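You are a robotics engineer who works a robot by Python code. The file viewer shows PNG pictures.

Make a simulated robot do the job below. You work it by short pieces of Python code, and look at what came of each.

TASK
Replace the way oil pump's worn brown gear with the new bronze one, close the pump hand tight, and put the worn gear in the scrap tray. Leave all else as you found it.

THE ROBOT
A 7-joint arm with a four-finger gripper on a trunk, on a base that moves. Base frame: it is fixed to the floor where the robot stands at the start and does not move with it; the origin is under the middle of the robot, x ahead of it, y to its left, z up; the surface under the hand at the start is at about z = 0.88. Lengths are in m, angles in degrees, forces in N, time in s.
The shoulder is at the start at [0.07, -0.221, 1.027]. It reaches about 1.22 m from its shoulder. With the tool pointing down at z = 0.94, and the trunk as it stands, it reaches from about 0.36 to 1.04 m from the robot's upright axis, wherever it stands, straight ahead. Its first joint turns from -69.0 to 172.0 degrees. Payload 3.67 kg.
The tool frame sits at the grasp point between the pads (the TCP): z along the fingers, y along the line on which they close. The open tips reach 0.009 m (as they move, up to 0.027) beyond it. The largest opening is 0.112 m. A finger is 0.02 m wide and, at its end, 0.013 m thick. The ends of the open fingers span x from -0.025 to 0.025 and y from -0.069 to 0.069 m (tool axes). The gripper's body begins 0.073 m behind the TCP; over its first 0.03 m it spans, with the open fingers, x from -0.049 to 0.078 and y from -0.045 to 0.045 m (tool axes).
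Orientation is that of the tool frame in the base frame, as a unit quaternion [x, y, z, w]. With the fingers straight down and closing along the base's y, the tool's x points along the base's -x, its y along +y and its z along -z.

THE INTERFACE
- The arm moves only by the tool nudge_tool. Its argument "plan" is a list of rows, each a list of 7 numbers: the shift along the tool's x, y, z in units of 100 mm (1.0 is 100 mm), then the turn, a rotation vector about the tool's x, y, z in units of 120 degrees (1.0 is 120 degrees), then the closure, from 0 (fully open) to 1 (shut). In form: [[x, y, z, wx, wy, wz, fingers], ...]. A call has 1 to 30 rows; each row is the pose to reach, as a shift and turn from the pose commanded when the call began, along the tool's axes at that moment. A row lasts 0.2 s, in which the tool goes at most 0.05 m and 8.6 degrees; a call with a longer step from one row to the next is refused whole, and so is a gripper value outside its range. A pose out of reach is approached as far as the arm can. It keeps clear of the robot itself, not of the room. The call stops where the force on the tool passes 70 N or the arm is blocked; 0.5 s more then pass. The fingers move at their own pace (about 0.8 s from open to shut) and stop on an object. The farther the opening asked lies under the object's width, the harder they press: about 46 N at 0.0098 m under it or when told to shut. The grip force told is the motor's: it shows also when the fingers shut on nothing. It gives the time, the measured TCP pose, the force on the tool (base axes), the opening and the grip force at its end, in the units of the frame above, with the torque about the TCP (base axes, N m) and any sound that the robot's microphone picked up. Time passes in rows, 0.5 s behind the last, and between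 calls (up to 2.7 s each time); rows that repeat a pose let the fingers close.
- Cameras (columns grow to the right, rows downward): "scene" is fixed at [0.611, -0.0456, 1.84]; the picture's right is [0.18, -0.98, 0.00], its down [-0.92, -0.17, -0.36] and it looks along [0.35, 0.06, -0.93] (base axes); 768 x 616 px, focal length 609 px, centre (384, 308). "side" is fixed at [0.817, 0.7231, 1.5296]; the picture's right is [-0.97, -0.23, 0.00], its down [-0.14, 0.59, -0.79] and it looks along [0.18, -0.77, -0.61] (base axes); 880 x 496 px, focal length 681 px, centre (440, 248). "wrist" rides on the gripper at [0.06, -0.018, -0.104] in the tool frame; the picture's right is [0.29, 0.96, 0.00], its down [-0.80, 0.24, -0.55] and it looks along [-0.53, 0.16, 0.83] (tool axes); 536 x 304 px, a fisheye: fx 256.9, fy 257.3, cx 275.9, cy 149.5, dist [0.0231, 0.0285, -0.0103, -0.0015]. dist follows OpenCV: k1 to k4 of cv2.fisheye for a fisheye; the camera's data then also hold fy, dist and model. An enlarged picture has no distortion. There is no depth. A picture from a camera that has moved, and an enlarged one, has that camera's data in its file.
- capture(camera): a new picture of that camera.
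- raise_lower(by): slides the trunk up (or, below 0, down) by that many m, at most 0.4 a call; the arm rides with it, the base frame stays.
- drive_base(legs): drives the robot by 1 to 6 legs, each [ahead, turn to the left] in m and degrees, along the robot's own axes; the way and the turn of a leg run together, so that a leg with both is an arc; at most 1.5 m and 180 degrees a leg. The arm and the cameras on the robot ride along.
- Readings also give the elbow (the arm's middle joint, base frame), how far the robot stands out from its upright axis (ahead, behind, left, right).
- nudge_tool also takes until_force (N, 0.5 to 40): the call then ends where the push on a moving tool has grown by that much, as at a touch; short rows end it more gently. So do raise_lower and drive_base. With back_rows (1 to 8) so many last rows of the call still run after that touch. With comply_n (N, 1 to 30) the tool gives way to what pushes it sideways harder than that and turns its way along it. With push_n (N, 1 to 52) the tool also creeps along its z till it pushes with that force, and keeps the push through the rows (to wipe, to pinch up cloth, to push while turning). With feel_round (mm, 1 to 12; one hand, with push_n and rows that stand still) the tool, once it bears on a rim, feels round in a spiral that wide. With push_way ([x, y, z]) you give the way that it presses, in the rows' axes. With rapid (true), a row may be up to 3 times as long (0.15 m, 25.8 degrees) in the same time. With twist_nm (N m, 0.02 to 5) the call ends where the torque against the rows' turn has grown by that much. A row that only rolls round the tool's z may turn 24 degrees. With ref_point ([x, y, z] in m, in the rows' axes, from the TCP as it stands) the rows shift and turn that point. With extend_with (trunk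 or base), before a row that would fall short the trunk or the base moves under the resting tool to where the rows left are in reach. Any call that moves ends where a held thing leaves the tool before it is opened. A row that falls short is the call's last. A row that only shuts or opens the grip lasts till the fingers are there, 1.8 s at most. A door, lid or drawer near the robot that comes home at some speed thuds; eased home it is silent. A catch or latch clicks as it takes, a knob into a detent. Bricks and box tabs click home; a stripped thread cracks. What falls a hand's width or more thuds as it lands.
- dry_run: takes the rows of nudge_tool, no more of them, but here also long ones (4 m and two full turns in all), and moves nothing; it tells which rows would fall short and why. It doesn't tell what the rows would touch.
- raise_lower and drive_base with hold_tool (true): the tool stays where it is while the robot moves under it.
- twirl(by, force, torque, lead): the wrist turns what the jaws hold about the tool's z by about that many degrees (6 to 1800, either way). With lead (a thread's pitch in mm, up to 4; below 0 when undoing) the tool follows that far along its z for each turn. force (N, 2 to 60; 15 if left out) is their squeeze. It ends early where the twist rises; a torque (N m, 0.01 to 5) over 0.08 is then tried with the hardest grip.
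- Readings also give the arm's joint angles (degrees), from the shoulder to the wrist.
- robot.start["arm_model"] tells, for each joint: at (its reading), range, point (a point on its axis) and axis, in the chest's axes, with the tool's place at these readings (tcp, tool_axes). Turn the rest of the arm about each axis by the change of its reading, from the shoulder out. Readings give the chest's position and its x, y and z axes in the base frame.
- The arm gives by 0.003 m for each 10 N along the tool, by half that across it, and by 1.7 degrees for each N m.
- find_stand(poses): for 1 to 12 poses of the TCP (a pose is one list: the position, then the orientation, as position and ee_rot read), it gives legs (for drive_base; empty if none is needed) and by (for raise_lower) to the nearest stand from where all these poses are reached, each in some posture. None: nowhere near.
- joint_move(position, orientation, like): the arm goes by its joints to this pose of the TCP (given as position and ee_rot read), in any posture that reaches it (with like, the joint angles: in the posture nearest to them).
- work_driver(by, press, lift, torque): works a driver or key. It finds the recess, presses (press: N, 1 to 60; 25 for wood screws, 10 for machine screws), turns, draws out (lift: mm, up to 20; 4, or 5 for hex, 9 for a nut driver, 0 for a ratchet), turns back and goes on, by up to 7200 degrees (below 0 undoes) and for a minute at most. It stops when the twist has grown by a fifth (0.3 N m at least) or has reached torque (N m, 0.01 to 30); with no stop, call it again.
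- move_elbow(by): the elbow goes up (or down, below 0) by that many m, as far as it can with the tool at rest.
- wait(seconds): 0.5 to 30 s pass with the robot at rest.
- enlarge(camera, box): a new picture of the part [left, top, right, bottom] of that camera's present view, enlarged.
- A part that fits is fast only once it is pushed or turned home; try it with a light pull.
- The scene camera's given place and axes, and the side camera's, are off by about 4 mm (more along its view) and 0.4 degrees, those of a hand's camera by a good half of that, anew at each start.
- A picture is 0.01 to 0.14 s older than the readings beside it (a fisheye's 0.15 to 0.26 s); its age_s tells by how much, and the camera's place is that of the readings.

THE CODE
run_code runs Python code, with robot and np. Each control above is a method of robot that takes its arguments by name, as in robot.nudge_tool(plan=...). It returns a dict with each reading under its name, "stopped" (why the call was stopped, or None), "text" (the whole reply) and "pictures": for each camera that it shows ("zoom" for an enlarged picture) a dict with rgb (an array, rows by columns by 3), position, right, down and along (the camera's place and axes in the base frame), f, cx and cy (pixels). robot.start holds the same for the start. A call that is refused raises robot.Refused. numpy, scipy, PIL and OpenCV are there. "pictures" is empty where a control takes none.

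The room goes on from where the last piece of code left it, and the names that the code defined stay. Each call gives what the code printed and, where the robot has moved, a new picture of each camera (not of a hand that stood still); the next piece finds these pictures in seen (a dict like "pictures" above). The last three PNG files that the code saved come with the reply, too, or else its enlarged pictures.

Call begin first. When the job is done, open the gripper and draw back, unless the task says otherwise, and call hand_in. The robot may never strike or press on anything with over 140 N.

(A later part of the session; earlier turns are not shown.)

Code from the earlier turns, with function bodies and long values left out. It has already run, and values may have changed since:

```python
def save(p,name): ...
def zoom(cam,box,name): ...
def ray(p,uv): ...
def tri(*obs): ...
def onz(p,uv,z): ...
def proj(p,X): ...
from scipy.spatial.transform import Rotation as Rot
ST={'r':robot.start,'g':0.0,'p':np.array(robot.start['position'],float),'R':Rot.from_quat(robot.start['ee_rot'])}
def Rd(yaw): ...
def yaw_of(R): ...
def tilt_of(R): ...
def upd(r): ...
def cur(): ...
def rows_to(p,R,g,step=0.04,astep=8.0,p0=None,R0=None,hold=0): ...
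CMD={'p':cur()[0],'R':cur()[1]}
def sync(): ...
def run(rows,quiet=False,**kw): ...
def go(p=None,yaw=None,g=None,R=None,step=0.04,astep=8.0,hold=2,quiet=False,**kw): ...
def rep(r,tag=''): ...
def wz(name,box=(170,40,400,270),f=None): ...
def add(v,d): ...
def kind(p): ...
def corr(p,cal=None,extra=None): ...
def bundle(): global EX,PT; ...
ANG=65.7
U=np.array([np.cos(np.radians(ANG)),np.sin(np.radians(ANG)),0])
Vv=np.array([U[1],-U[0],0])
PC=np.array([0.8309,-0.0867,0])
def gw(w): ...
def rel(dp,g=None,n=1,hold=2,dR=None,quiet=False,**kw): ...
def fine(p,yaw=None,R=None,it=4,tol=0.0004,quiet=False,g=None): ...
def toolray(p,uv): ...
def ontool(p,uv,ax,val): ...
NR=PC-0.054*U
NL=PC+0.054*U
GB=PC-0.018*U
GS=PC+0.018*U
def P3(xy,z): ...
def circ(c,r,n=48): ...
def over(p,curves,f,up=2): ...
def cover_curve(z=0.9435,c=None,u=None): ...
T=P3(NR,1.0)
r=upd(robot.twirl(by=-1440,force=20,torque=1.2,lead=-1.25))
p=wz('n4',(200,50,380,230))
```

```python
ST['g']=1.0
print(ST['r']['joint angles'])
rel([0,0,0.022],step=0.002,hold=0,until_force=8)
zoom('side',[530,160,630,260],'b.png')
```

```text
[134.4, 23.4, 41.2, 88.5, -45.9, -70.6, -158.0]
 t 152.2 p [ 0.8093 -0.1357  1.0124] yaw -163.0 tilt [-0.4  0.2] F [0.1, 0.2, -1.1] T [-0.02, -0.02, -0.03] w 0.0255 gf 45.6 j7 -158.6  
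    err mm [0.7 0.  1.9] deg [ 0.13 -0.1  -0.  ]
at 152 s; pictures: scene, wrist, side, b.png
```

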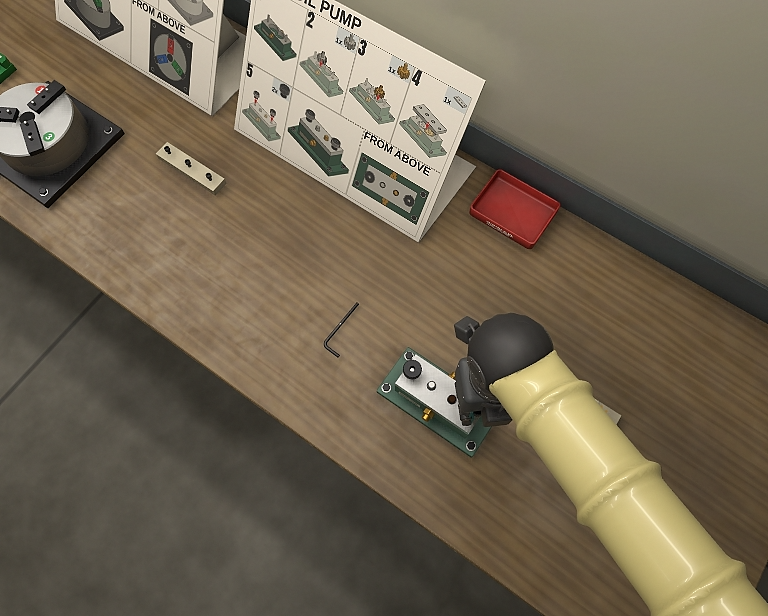

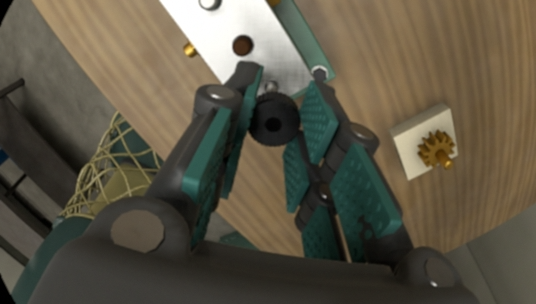

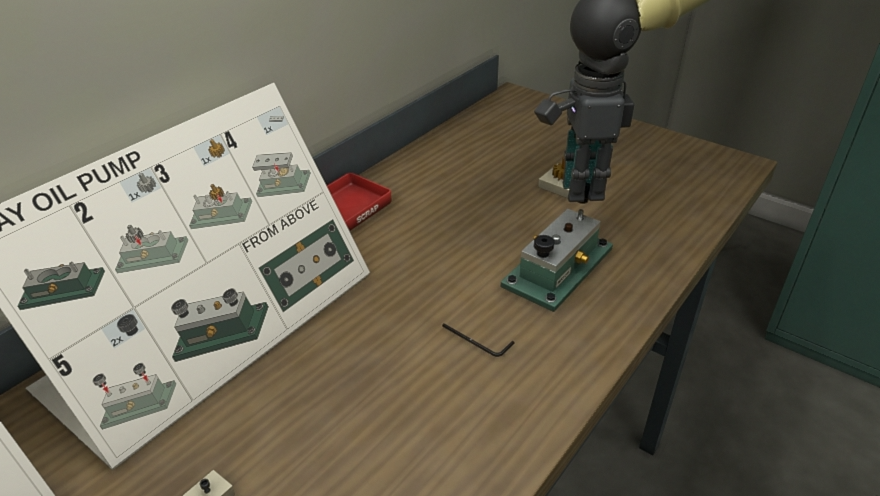

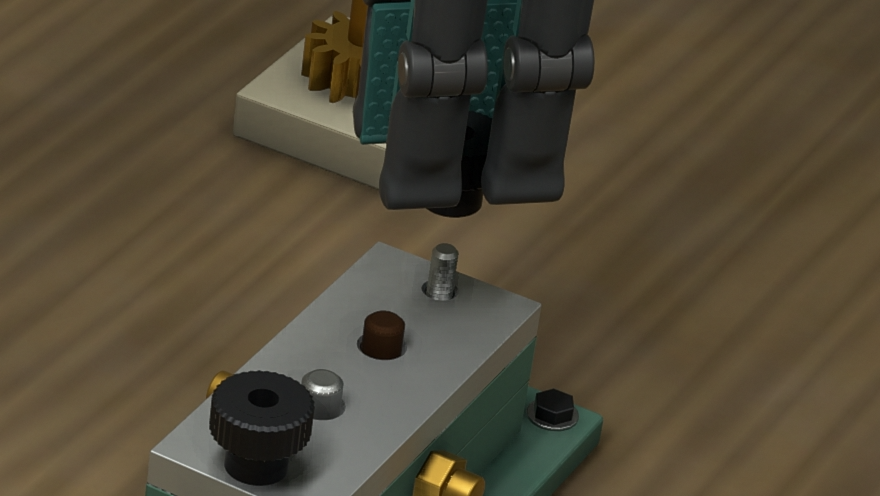

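```python
PK_R=PC+0.115*Vv-0.045*U; PK_L=PC+0.115*Vv+0.045*U; print(PK_R,PK_L)
go(P3(NR,1.03),quiet=True)
go(P3(PK_R,1.03),yaw=ANG,hold=3)
def settle(p,yaw,hold=3,**kw):
    # aim, then take out the standing error once
    go(p,yaw=yaw,hold=hold,quiet=True,**kw)
    e=cur()[0]-np.array(p); er=cur()[1]*Rd(yaw).inv()
    if np.linalg.norm(e)>0.0012 or er.magnitude()>np.radians(0.3):
        sync(); go(p,yaw=yaw,hold=hold,quiet=True)
    rep(ST['r'],'settle'); print('    off',((cur()[0]-p)*1000).round(1))
settle(P3(PK_R,0.93),ANG,step=0.02)
rel([0,0,-0.018],step=0.001,hold=0,until_force=3)
c=proj(corr(robot.start['pictures']['side']),P3(PK_R,0.9))
zoom('side',[int(c[0]-50),int(c[1]-40),int(c[0]+50),int(c[1]+30)],'b.png')
```

```text
[ 0.9172 -0.175   0.    ] [ 0.9542 -0.093   0.    ]
 t 157.2 p [ 0.9187 -0.1738  1.0296] yaw 65.9 tilt [0.  0.2] F [-0.32, 0.05, -0.92] T [0.03, 0.02, 0.01] w 0.0255 gf 45.9 j7 -53.6  
    err mm [ 1.5  1.2 -0.4] deg [ 0.16 -0.03  0.22]
settle t 160.0 p [ 0.9176 -0.1738  0.9283] yaw 65.5 tilt [ 0.2 -0. ] F [-0.17, -0.3, -0.63] T [0.01, 0.03, 0.02] w 0.0255 gf 45.8 j7 -52.4  
    off [ 0.4  1.2 -1.7]
 t 163.0 p [ 0.9174 -0.1744  0.9213] yaw 65.5 tilt [ 0.2 -0. ] F [-0.3, 1.3, 1.0] T [0.05, 0.0, 0.02] w 0.0255 gf 45.6 j7 -52.4 STOP stopped in row 12: the force on the tool changed by as much as was asked; the commanded pose now lies on the row's line, as far along as the tool got
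    ["stopped in row 12: the force on the tool changed by as much as was asked; the commanded pose now lies on the row's line, as far along as the tool got"]
    err mm [0. 0. 0.] deg [0. 0. 0.]
at 163 s; pictures: scene, wrist, side, b.png
```

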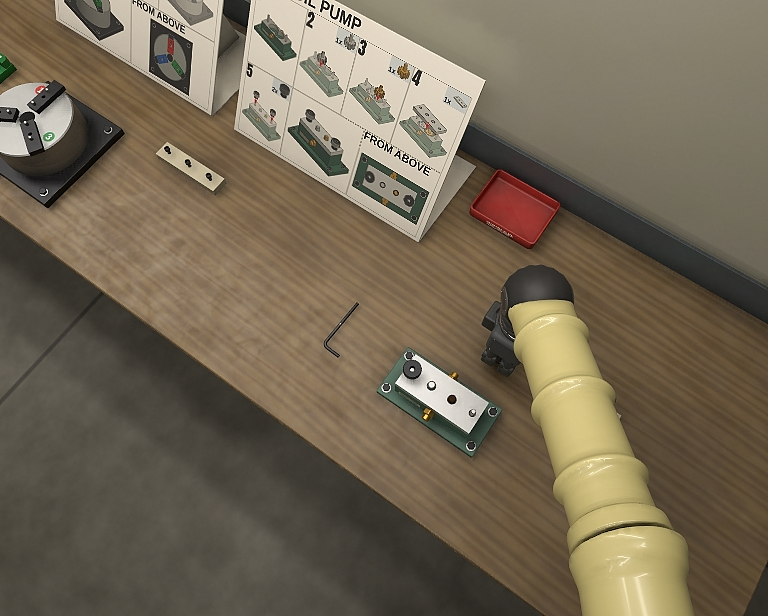

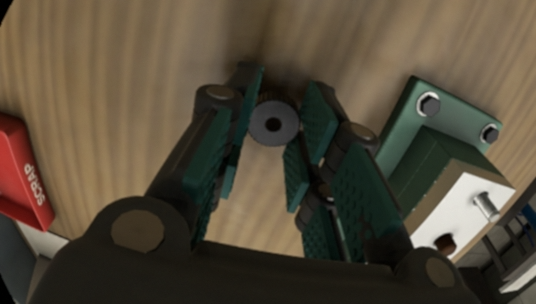

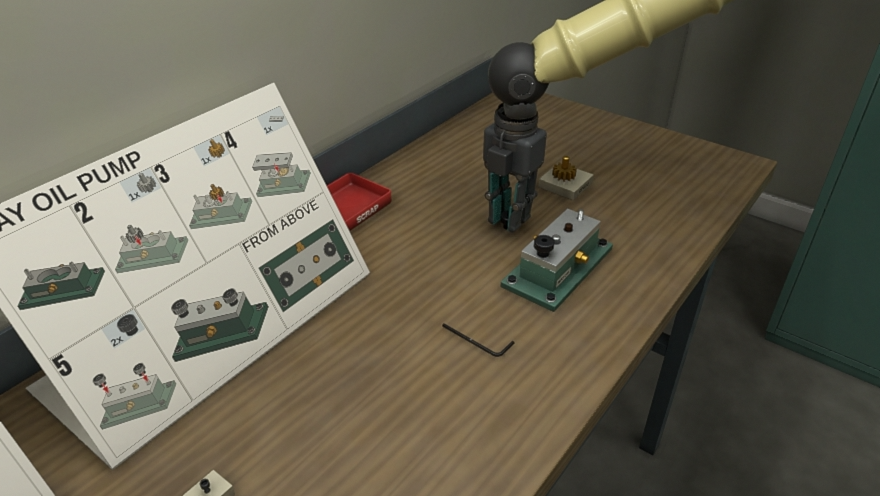

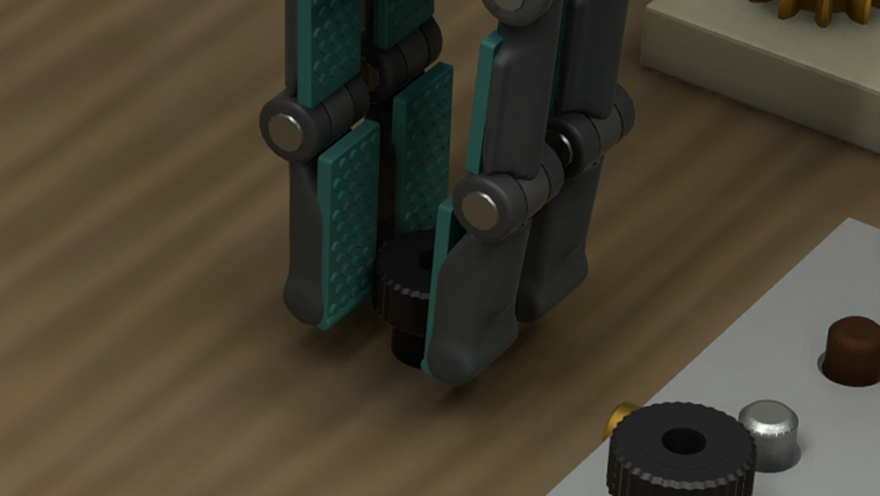

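```python
PK_R_pose=cur()[0].copy()
rel([0,0,0],g=gw(0.024),hold=3,quiet=True)
rel([0,0,0],g=gw(0.042),hold=4)
go(P3(PK_R,1.02),step=0.02,quiet=True)
wz('pkR',(200,30,380,210),'c.png')
settle(P3(NL,1.01),ANG)
settle(P3(NL,0.9785),ANG,step=0.008)
for w in [0.030,0.022]:
    rel([0,0,0],g=gw(w),hold=5)
p=wz('n5',(200,50,380,230))
over(p,[circ(P3(NL,0.9677),0.014),circ(P3(NL,0.9677),0.004),cover_curve()],'a.png')
zoom('side',[490,180,610,280],'b.png')
```

```text
t 165.3 p [ 0.9187 -0.1747  0.9195] yaw 65.5 tilt [0. 0.] F [0.23, -0.02, -0.03] T [0.02, 0.0, -0.01] w 0.0419 gf 0.1 j7 -52.4  
    err mm [ 1.3 -0.3 -1.8] deg [ 0.03  0.16 -0.  ]
settle t 169.6 p [ 0.8527 -0.0365  1.012 ] yaw 66.1 tilt [-0.1  0.1] F [-0.29, 0.04, 0.04] T [0.01, 0.0, 0.02] w 0.0419 gf 0.1 j7 -44.8  
    off [-0.4  1.   2. ]
settle t 172.0 p [ 0.8549 -0.0379  0.9776] yaw 65.6 tilt [0. 0.] F [-0.15, 0.63, -0.2] T [0.02, -0.01, -0.01] w 0.0419 gf 0.1 j7 -44.1  
    off [ 1.8 -0.4 -0.9]
 t 173.6 p [ 0.8548 -0.0383  0.9777] yaw 65.6 tilt [0. 0.] F [-0.08, -0.11, 0.2] T [0.0, -0.01, 0.0] w 0.0302 gf 0.1 j7 -44.1  
    err mm [ 1.7 -0.8 -0.8] deg [-0.  -0.  -0.1]
 t 175.2 p [ 0.8522 -0.037   0.9765] yaw 65.6 tilt [-0.2  0.1] F [-5.37, 1.57, 0.13] T [0.01, 0.07, -0.01] w 0.0258 gf 14.3 j7 -44.1  
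    err mm [-0.9  0.5 -2. ] deg [ 0.13  0.22 -0.1 ]
at 175 s; pictures: scene, wrist, side, c.png, a.png, b.png
```

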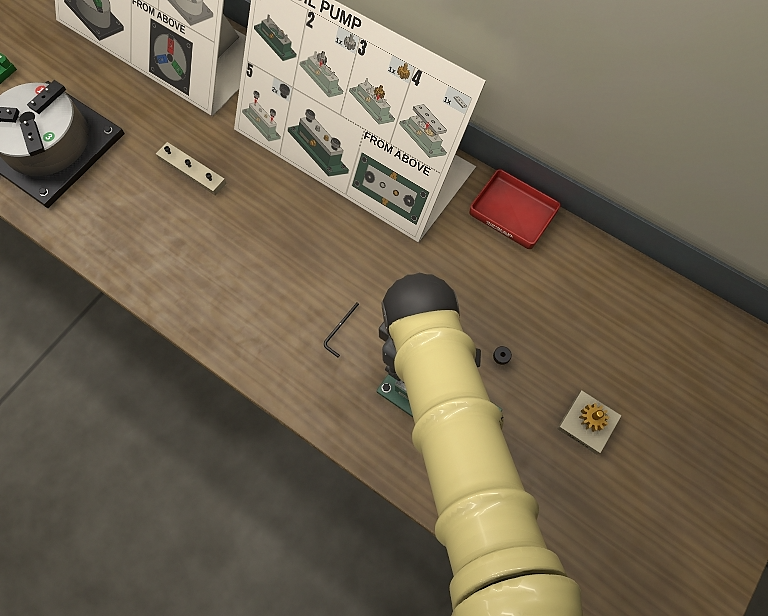

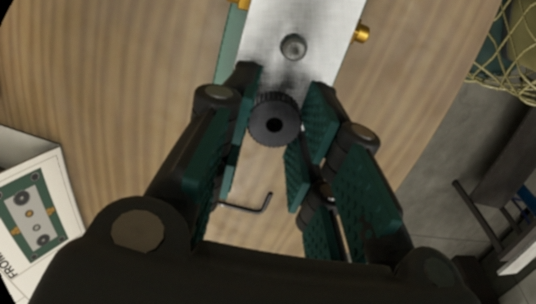

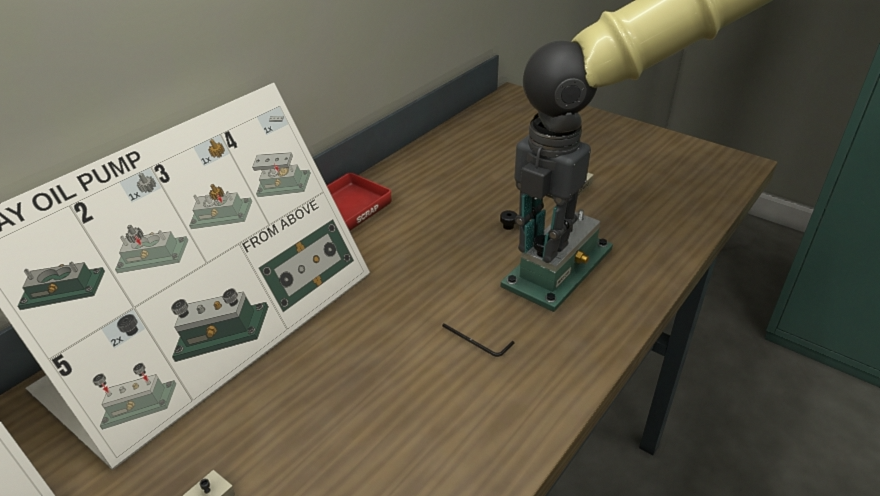

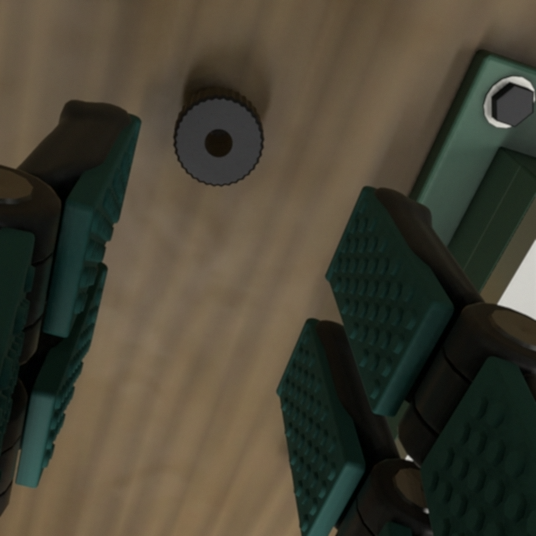

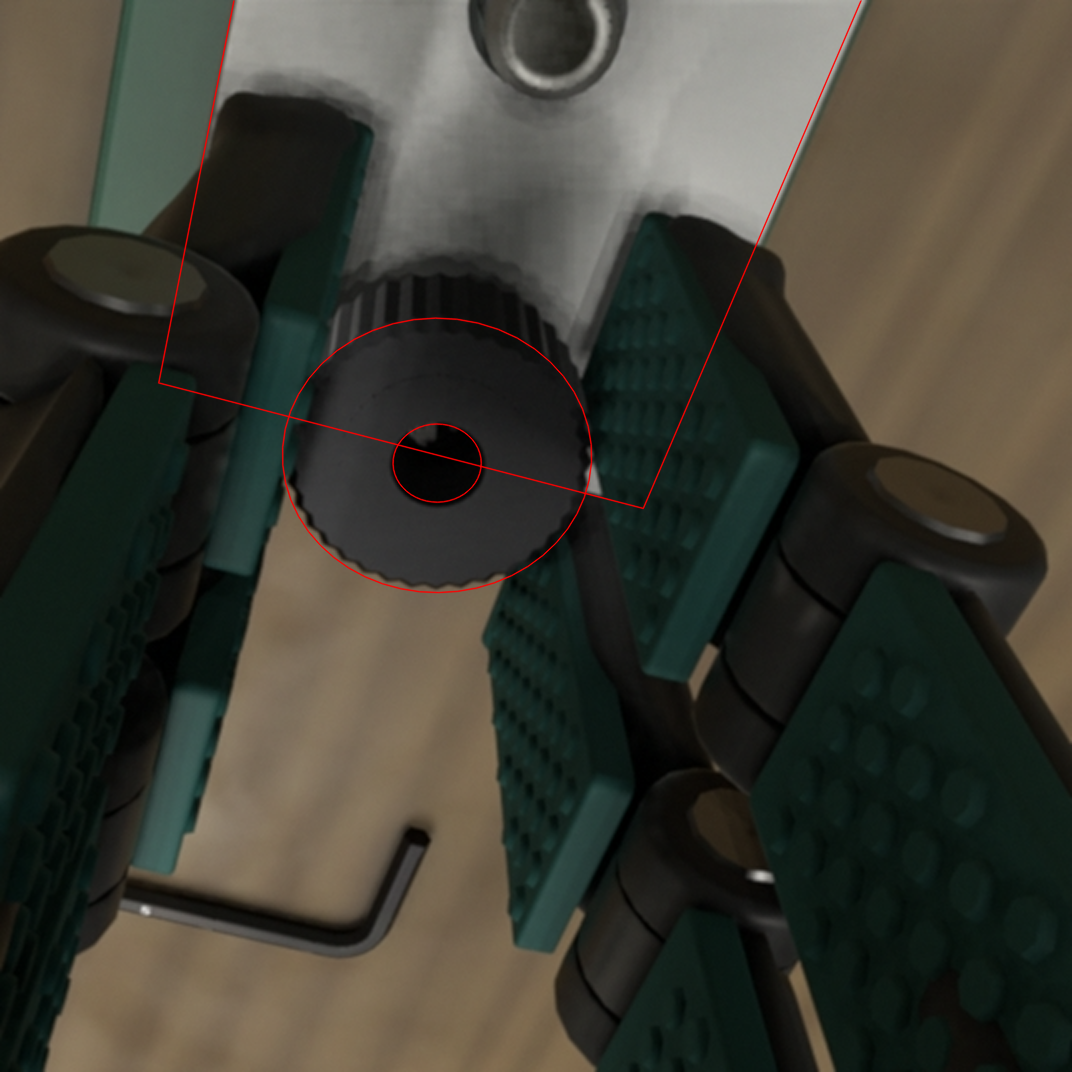

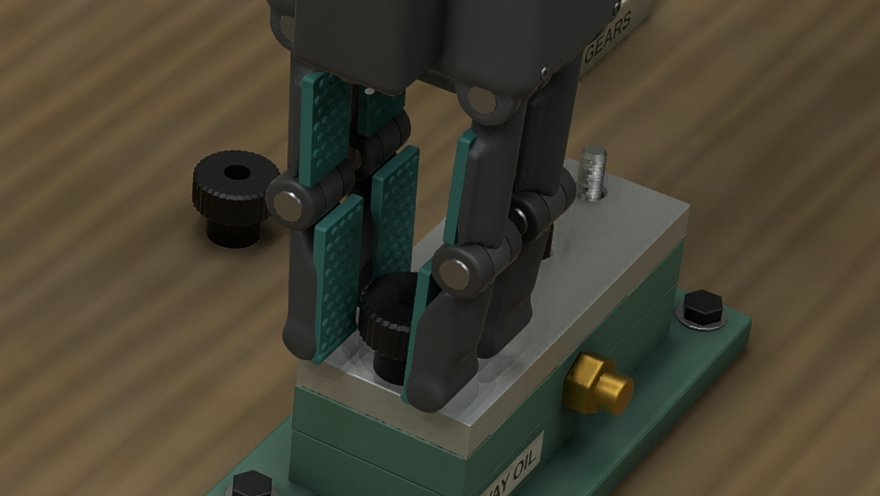

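```python
rel([0,0,0],g=gw(0.031),hold=2,quiet=True)
rel([-0.0011,0.0003,0.0008],hold=1,quiet=True)
rel([0,0,0],g=gw(0.022),hold=5)
r=upd(robot.twirl(by=-1620,force=20,torque=1.2,lead=-1.25)); rep(r); sync()
zoom('side',[490,180,610,280],'b.png')
```

```text
t 179.0 p [ 0.8529 -0.0347  0.9776] yaw 65.5 tilt [-0.4 -0.4] F [-4.59, 1.15, -0.21] T [0.0, 0.06, 0.05] w 0.0261 gf 14.4 j7 -44.1  
    err mm [ 0.9  2.5 -1.7] deg [-0.41  0.42 -0.2 ]
 t 248.6 p [ 0.852  -0.0371  0.9824] yaw -162.8 tilt [ 0.1 -0.7] F [-0.1, 0.18, 0.1] T [-0.03, 0.03, 0.0] w 0.0393 gf 0.1 j7 -156.9  
    ['fingers rolled: -1030.0', 'strokes: 7']
at 249 s; pictures: scene, wrist, side, b.png
```

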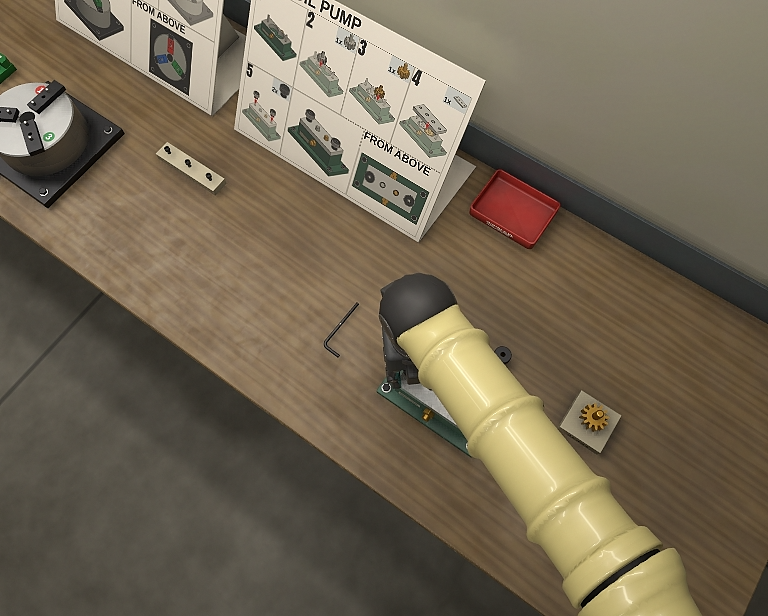

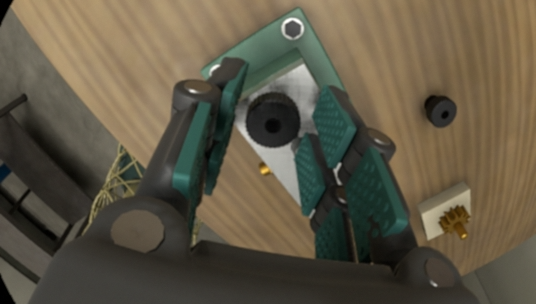

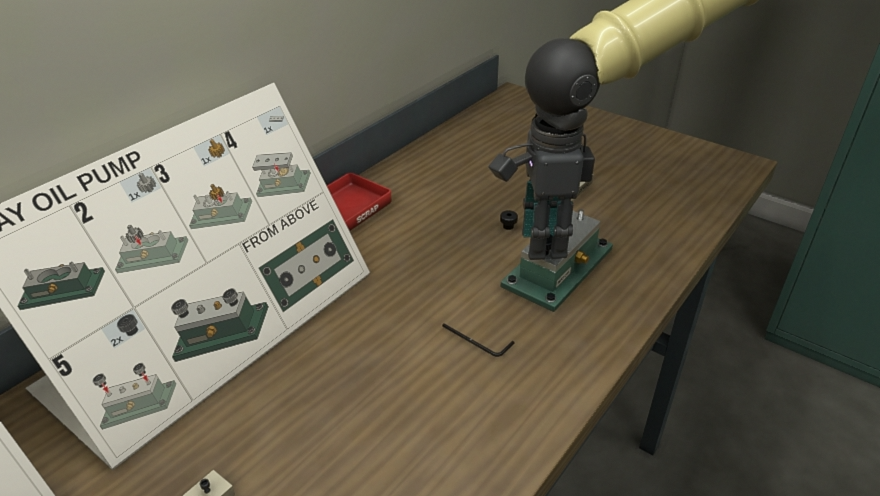

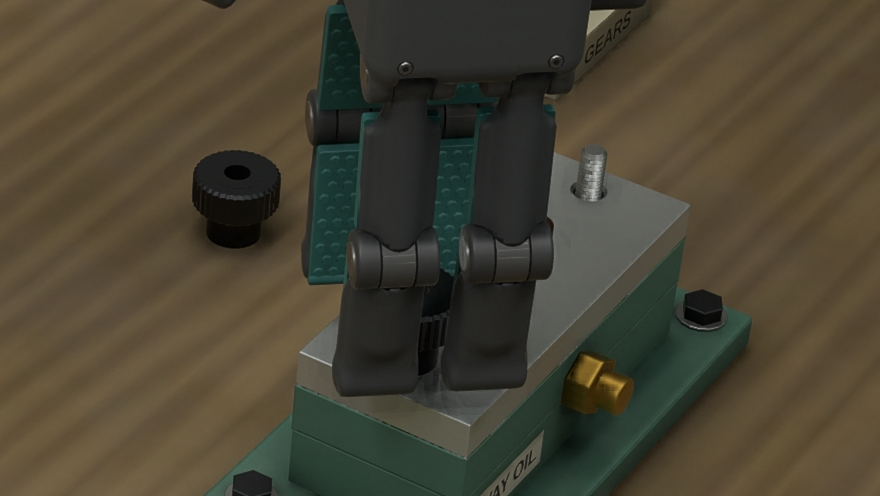

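```python
ST['g']=gw(0.0393)
go(P3(NL,0.9822),yaw=ANG,hold=3)
r=upd(robot.twirl(by=-720,force=20,torque=1.2,lead=-1.25)); rep(r); sync()
zoom('side',[490,180,610,280],'b.png')
```

```text
t 252.7 p [ 0.8519 -0.0382  0.9812] yaw 65.9 tilt [0.2 0.1] F [0.03, -0.03, -0.26] T [-0.01, 0.04, 0.01] w 0.0393 gf 0.0 j7 -46.1  
    err mm [-1.2 -0.7 -1. ] deg [ 0.12 -0.19  0.22]
 t 283.8 p [ 0.852  -0.0361  0.983 ] yaw 54.3 tilt [-0.3  0.3] F [-0.34, 0.11, 0.03] T [0.0, 0.05, -0.02] w 0.0384 gf 0.0 j7 -17.4 STOP the twist at the wrist rose to the torque asked for
    ['fingers rolled: -226.0', 'strokes: 4', 'stopped: the twist at the wrist rose to the torque asked for']
at 284 s; pictures: scene, wrist, side, b.png
```

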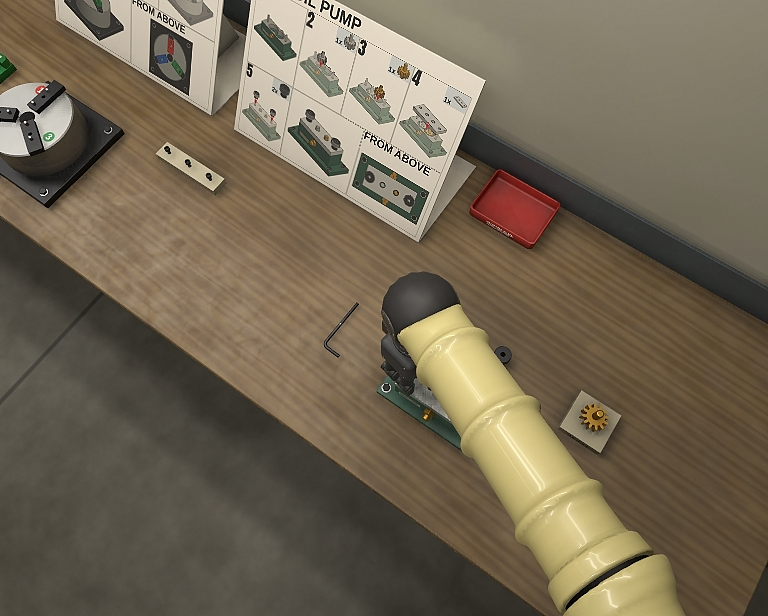

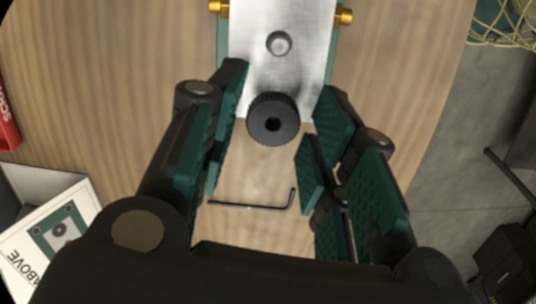

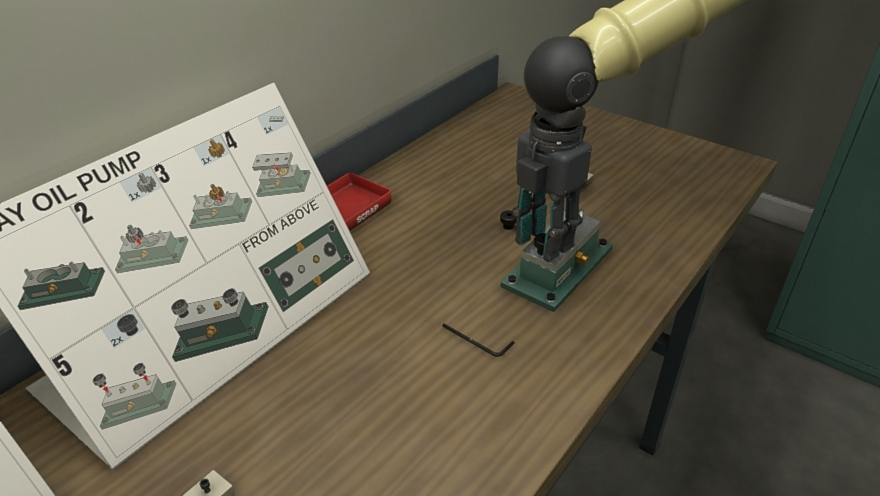

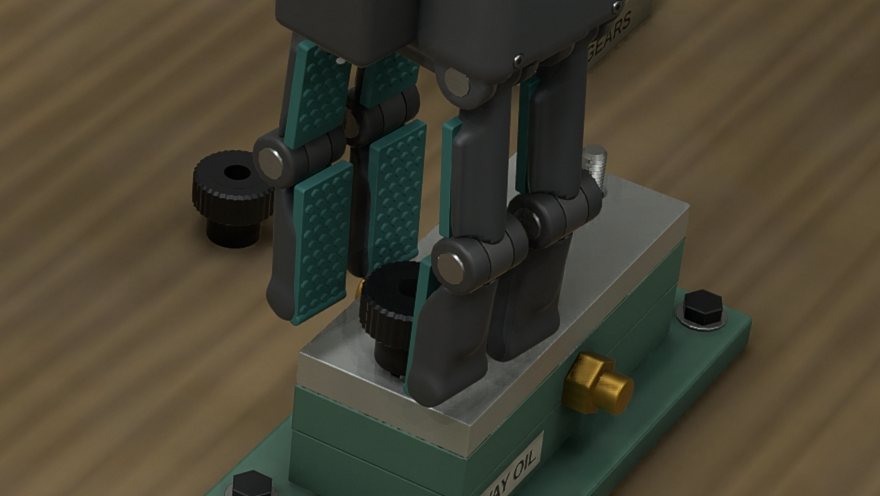

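```python
print(ST['r']['text'])
ST['g']=gw(0.0384)
p=wz('n6',(220,70,340,190))
over(p,[circ(P3(NL,0.9715),0.014),circ(P3(NL,0.9715),0.004),cover_curve()],'a.png')
go(P3(NL,0.982),yaw=-0+ANG,hold=2)
rel([0,0,0],g=gw(0.022),hold=5)
r=rel([0,0,0.006],step=0.0006,hold=0,until_force=6)
zoom('side',[510,205,590,265],'b.png')
```

```text
clock: 283.8
position: [0.852, -0.0361, 0.983]
ee_rot: [-0.456, 0.89, 0.003, -0.001]
force: [-0.2, 0.3, 0.5]
mean force: [-0.34, 0.11, 0.03]
wrist_torque: [0.0, 0.05, -0.02]
grip_width: 0.0384
grip_force: 0.0
joint angles: [131.9, 10.6, 38.5, 78.0, -36.6, -69.1, -17.4]
elbow: [0.472, -0.2943, 1.352]
trunk travel left (down, up): [-0.475, 0.365]
robot x, y, heading: [0.0033, 0.0026, -0.1]
stands out: [0.917, 0.28, 0.3, 0.388]
chest position: [0.0008, -0.0001, 1.0276]
chest axes: [[1.0, 0.0, -0.0002], [0.0, 1.0, 0.0003], [0.0002, -0.0003, 1.0]]
fingers rolled: -226.0
strokes: 4
stopped: the twist at the wrist rose to the torque asked for
 t 284.6 p [ 0.8535 -0.0391  0.9815] yaw 65.7 tilt [-0.1 -0.1] F [0.31, 0.27, 0.25] T [0.01, 0.02, 0.0] w 0.0384 gf 0.1 j7 -27.7  
    err mm [ 0.4 -1.6 -0.5] deg [-0.06  0.1  -0.04]
 t 286.2 p [ 0.8531 -0.0376  0.983 ] yaw 65.7 tilt [-0.4 -0.1] F [-2.17, 2.56, 0.16] T [0.07, 0.08, -0.02] w 0.0255 gf 17.0 j7 -27.7  
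    err mm [-0.  -0.1  1. ] deg [-0.09  0.35 -0.04]
 t 288.1 p [ 0.8534 -0.0378  0.9829] yaw 65.7 tilt [-0.3 -0.2] F [-1.0, 1.5, -0.3] T [0.06, 0.04, -0.01] w 0.0255 gf 16.9 j7 -27.7 STOP stopped in row 7: the force on the tool changed by as much as was asked; the commanded pose now lies on the row's line, as far along as the tool got
    ["stopped in row 7: the force on the tool changed by as much as was asked; the commanded pose now lies on the row's line, as far along as the tool got"]
    err mm [0. 0. 0.] deg [0. 0. 0.]
at 288 s; pictures: scene, wrist, side, a.png, b.png
```

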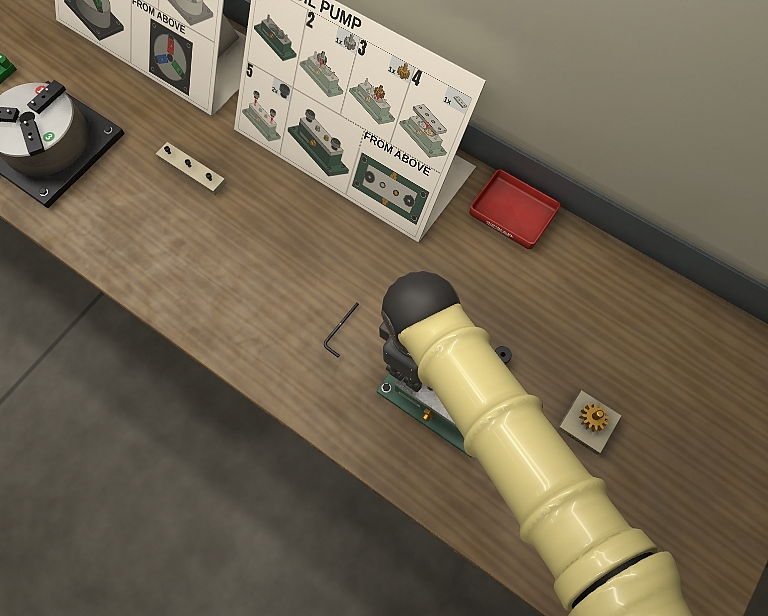

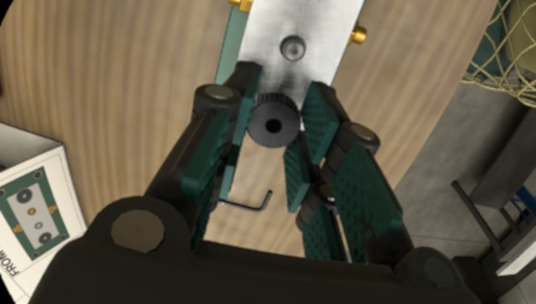

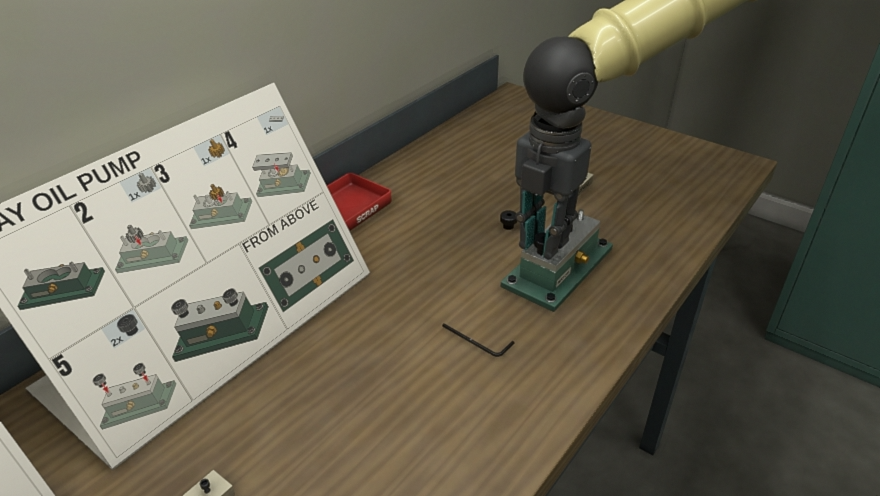

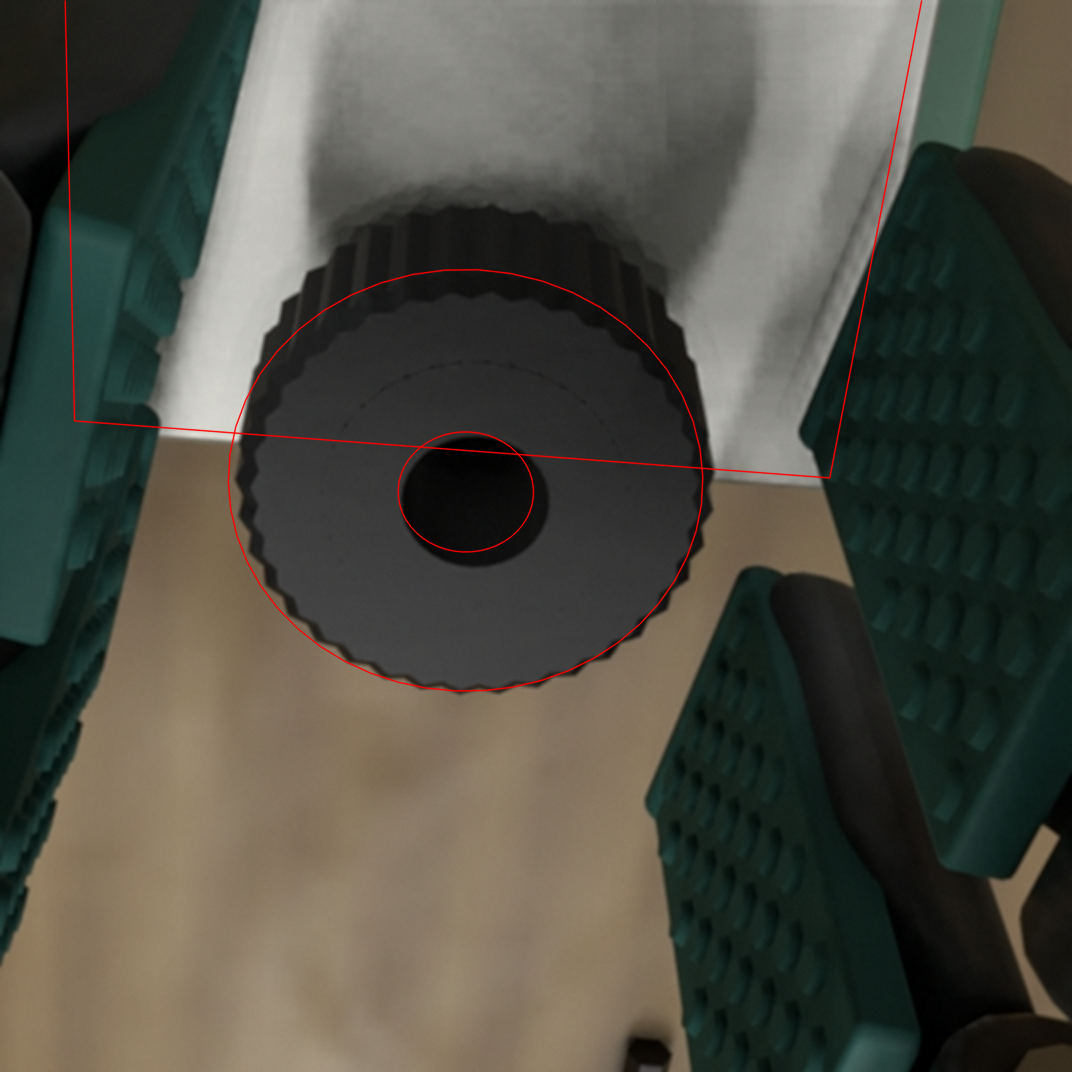

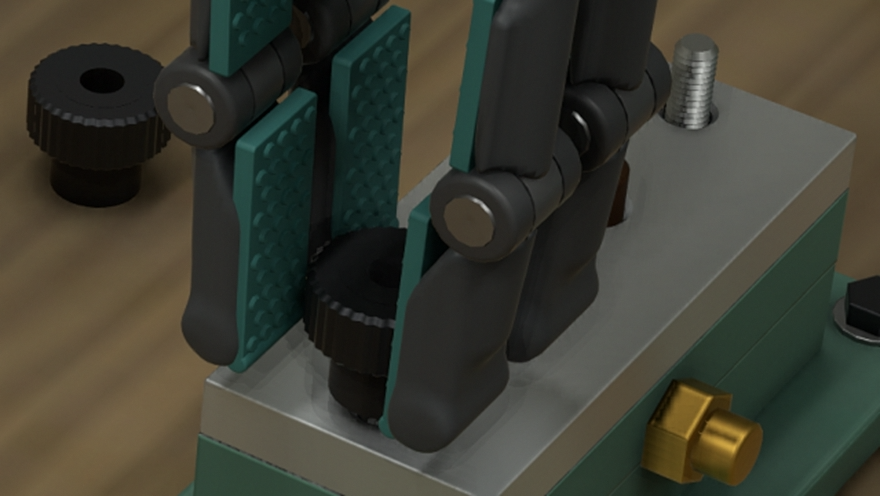

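```python
def turn(deg,lead=0.00125,astep=6,**kw):
    # deg>0: counter-clockwise from above (undo)
    return rel([0,0,lead*deg/360],dR=Rot.from_euler('z',deg,degrees=True),astep=astep,**kw)
for i in range(4):
    r=turn(30,twist_nm=0.4,hold=2)
    if r['stopped']: break
```

```text
t 289.5 p [ 0.8534 -0.038   0.983 ] yaw 95.6 tilt [0.2 0. ] F [-2.29, 2.47, 0.39] T [0.09, 0.09, -0.02] w 0.0255 gf 17.1 j7 -54.8  
    err mm [ 0.  -0.2 -0. ] deg [ 0.31 -0.32 -0.07]
 t 291.0 p [ 0.8534 -0.0377  0.983 ] yaw 125.6 tilt [ 0.5 -0.4] F [-0.78, 1.37, 0.09] T [0.05, 0.01, -0.02] w 0.0255 gf 16.8 j7 -81.8  
    err mm [ 0.   0.1 -0.1] deg [-0.02 -0.44 -0.07]
 t 292.5 p [ 0.8535 -0.0374  0.983 ] yaw 155.8 tilt [ 0.4 -0.3] F [-1.16, 3.08, 1.14] T [0.06, 0.03, 0.0] w 0.0255 gf 16.9 j7 -109.6  
    err mm [ 0.1  0.4 -0.2] deg [-0.03 -0.21  0.1 ]
 t 294.0 p [ 0.8525 -0.0375  0.9828] yaw -174.4 tilt [0.2 0. ] F [-4.49, 4.35, -0.65] T [0.15, 0.12, -0.01] w 0.0255 gf 17.0 j7 -138.0  
    err mm [-0.9  0.3 -0.5] deg [ 0.17  0.08 -0.05]
at 294 s; pictures: scene, wrist, side
```

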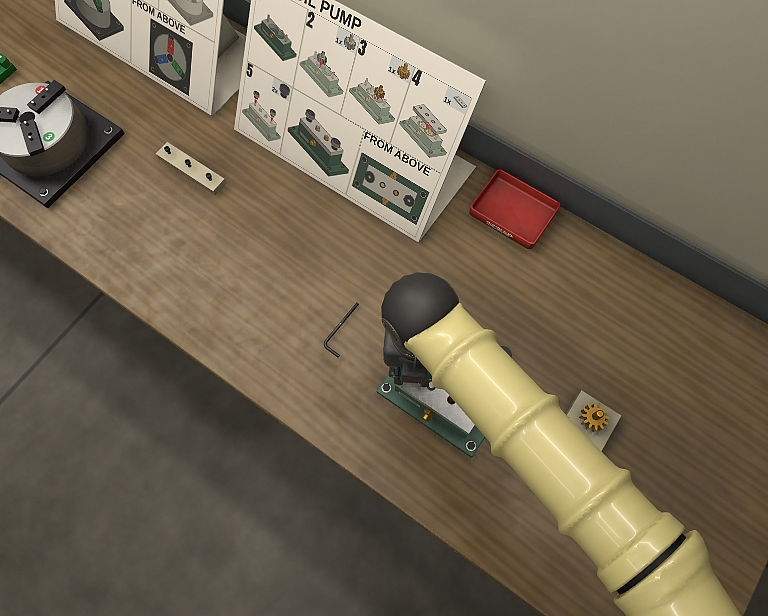

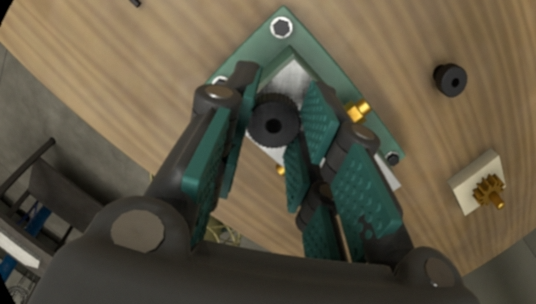

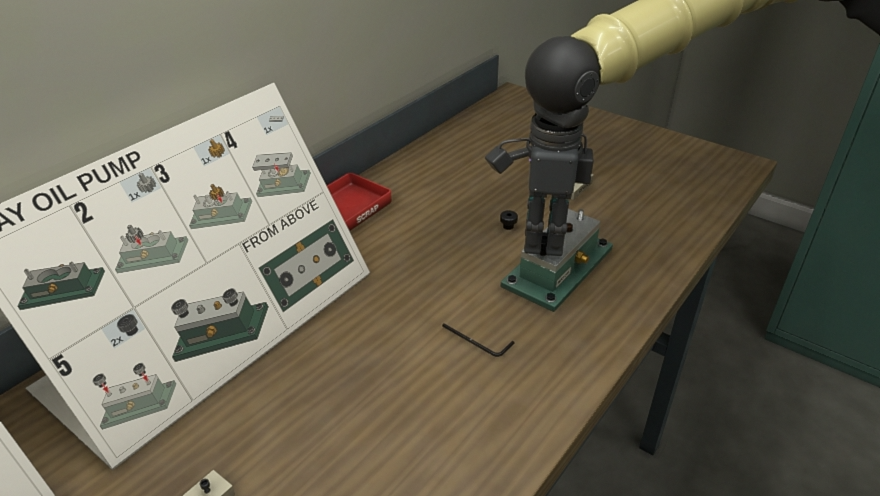

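```python
print(ST['r']['elbow'],ST['r']['joint angles'])
rel([-0.0005,0.0005,0],hold=3)
r=rel([0,0,0.008],step=0.0006,hold=0,until_force=6)
```

```text
[0.5074, -0.3684, 1.2691] [121.1, 19.8, 59.8, 78.2, -57.5, -79.7, -138.0]
 t 294.9 p [ 0.8523 -0.0376  0.9825] yaw -174.4 tilt [ 0.6 -0.1] F [-1.9, 4.56, -0.46] T [0.13, 0.08, -0.01] w 0.0255 gf 16.5 j7 -137.9  
    err mm [-0.6 -0.3 -0.8] deg [ 0.07 -0.27 -0.05]
 t 298.1 p [ 0.8539 -0.0371  0.9897] yaw -174.4 tilt [ 0.6 -0.2] F [-1.9, 2.8, -2.2] T [0.1, 0.04, -0.01] w 0.0255 gf 16.4 j7 -138.0  
    err mm [ 1.   0.2 -1.6] deg [-0.04 -0.28 -0.05]
at 298 s; pictures: scene, wrist, side
```

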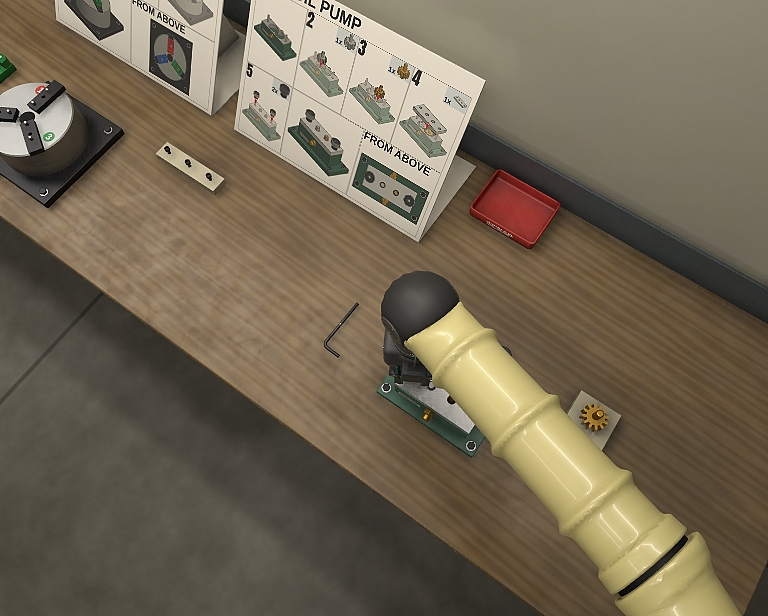

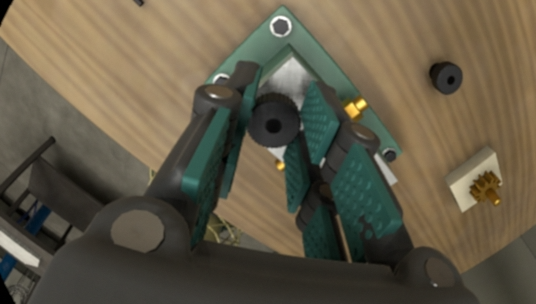

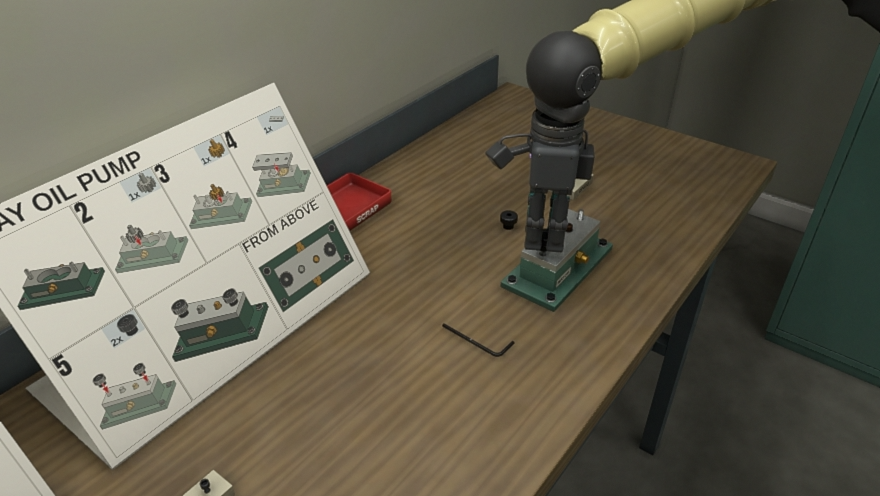

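```python
rel([-0.0003,0.0005,0],hold=1,g=gw(0.018),quiet=True)
r=rel([0,0,0.022],step=0.0015,hold=0,until_force=8)
assert not r['stopped']
zoom('side',[490,180,610,280],'a.png')
go(P3(NL,1.03),quiet=True)
go(P3(PK_L,1.03),yaw=ANG,hold=3)
print(ST['r']['elbow'],ST['r']['joint angles'])
settle(P3(PK_L,0.93),ANG,step=0.02)
rel([0,0,-0.018],step=0.001,hold=0,until_force=3)
c=proj(corr(robot.start['pictures']['side']),P3(PK_L,0.9))
zoom('side',[int(c[0]-50),int(c[1]-40),int(c[0]+50),int(c[1]+30)],'b.png')
```

```text
t 302.3 p [ 0.8533 -0.0369  1.0132] yaw -174.4 tilt [ 0.5 -0.2] F [0.9, -0.8, -0.4] T [-0.02, 0.0, -0.01] w 0.0255 gf 26.5 j7 -138.8  
    err mm [ 0.7 -0.1 -0.1] deg [-0.05 -0.16 -0.05]
 t 306.9 p [ 0.9537 -0.0942  1.03  ] yaw 65.5 tilt [0.7 0. ] F [0.1, -0.11, -0.72] T [-0.01, 0.02, -0.02] w 0.0255 gf 26.3 j7 -38.8  
    err mm [-0.5 -1.2  0. ] deg [ 0.02 -0.67 -0.2 ]
[0.5128, -0.2883, 1.2911] [124.1, 10.2, 41.9, 55.9, -39.5, -80.9, -38.8]
settle t 309.8 p [ 0.9557 -0.0943  0.9309] yaw 65.7 tilt [-0.2 -0.4] F [-0.23, -0.44, -0.6] T [-0.04, 0.0, 0.0] w 0.0255 gf 27.0 j7 -37.3  
    off [ 1.5 -1.3  0.9]
 t 313.4 p [ 0.9549 -0.0928  0.9185] yaw 65.7 tilt [-0.2 -0.4] F [0.8, 0.1, 1.3] T [0.02, -0.03, 0.01] w 0.0255 gf 26.1 j7 -37.2 STOP stopped in row 16: the force on the tool changed by as much as was asked; the commanded pose now lies on the row's line, as far along as the tool got
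    ["stopped in row 16: the force on the tool changed by as much as was asked; the commanded pose now lies on the row's line, as far along as the tool got"]
    err mm [0. 0. 0.] deg [0. 0. 0.]
at 313 s; pictures: scene, wrist, side, a.png, b.png
```

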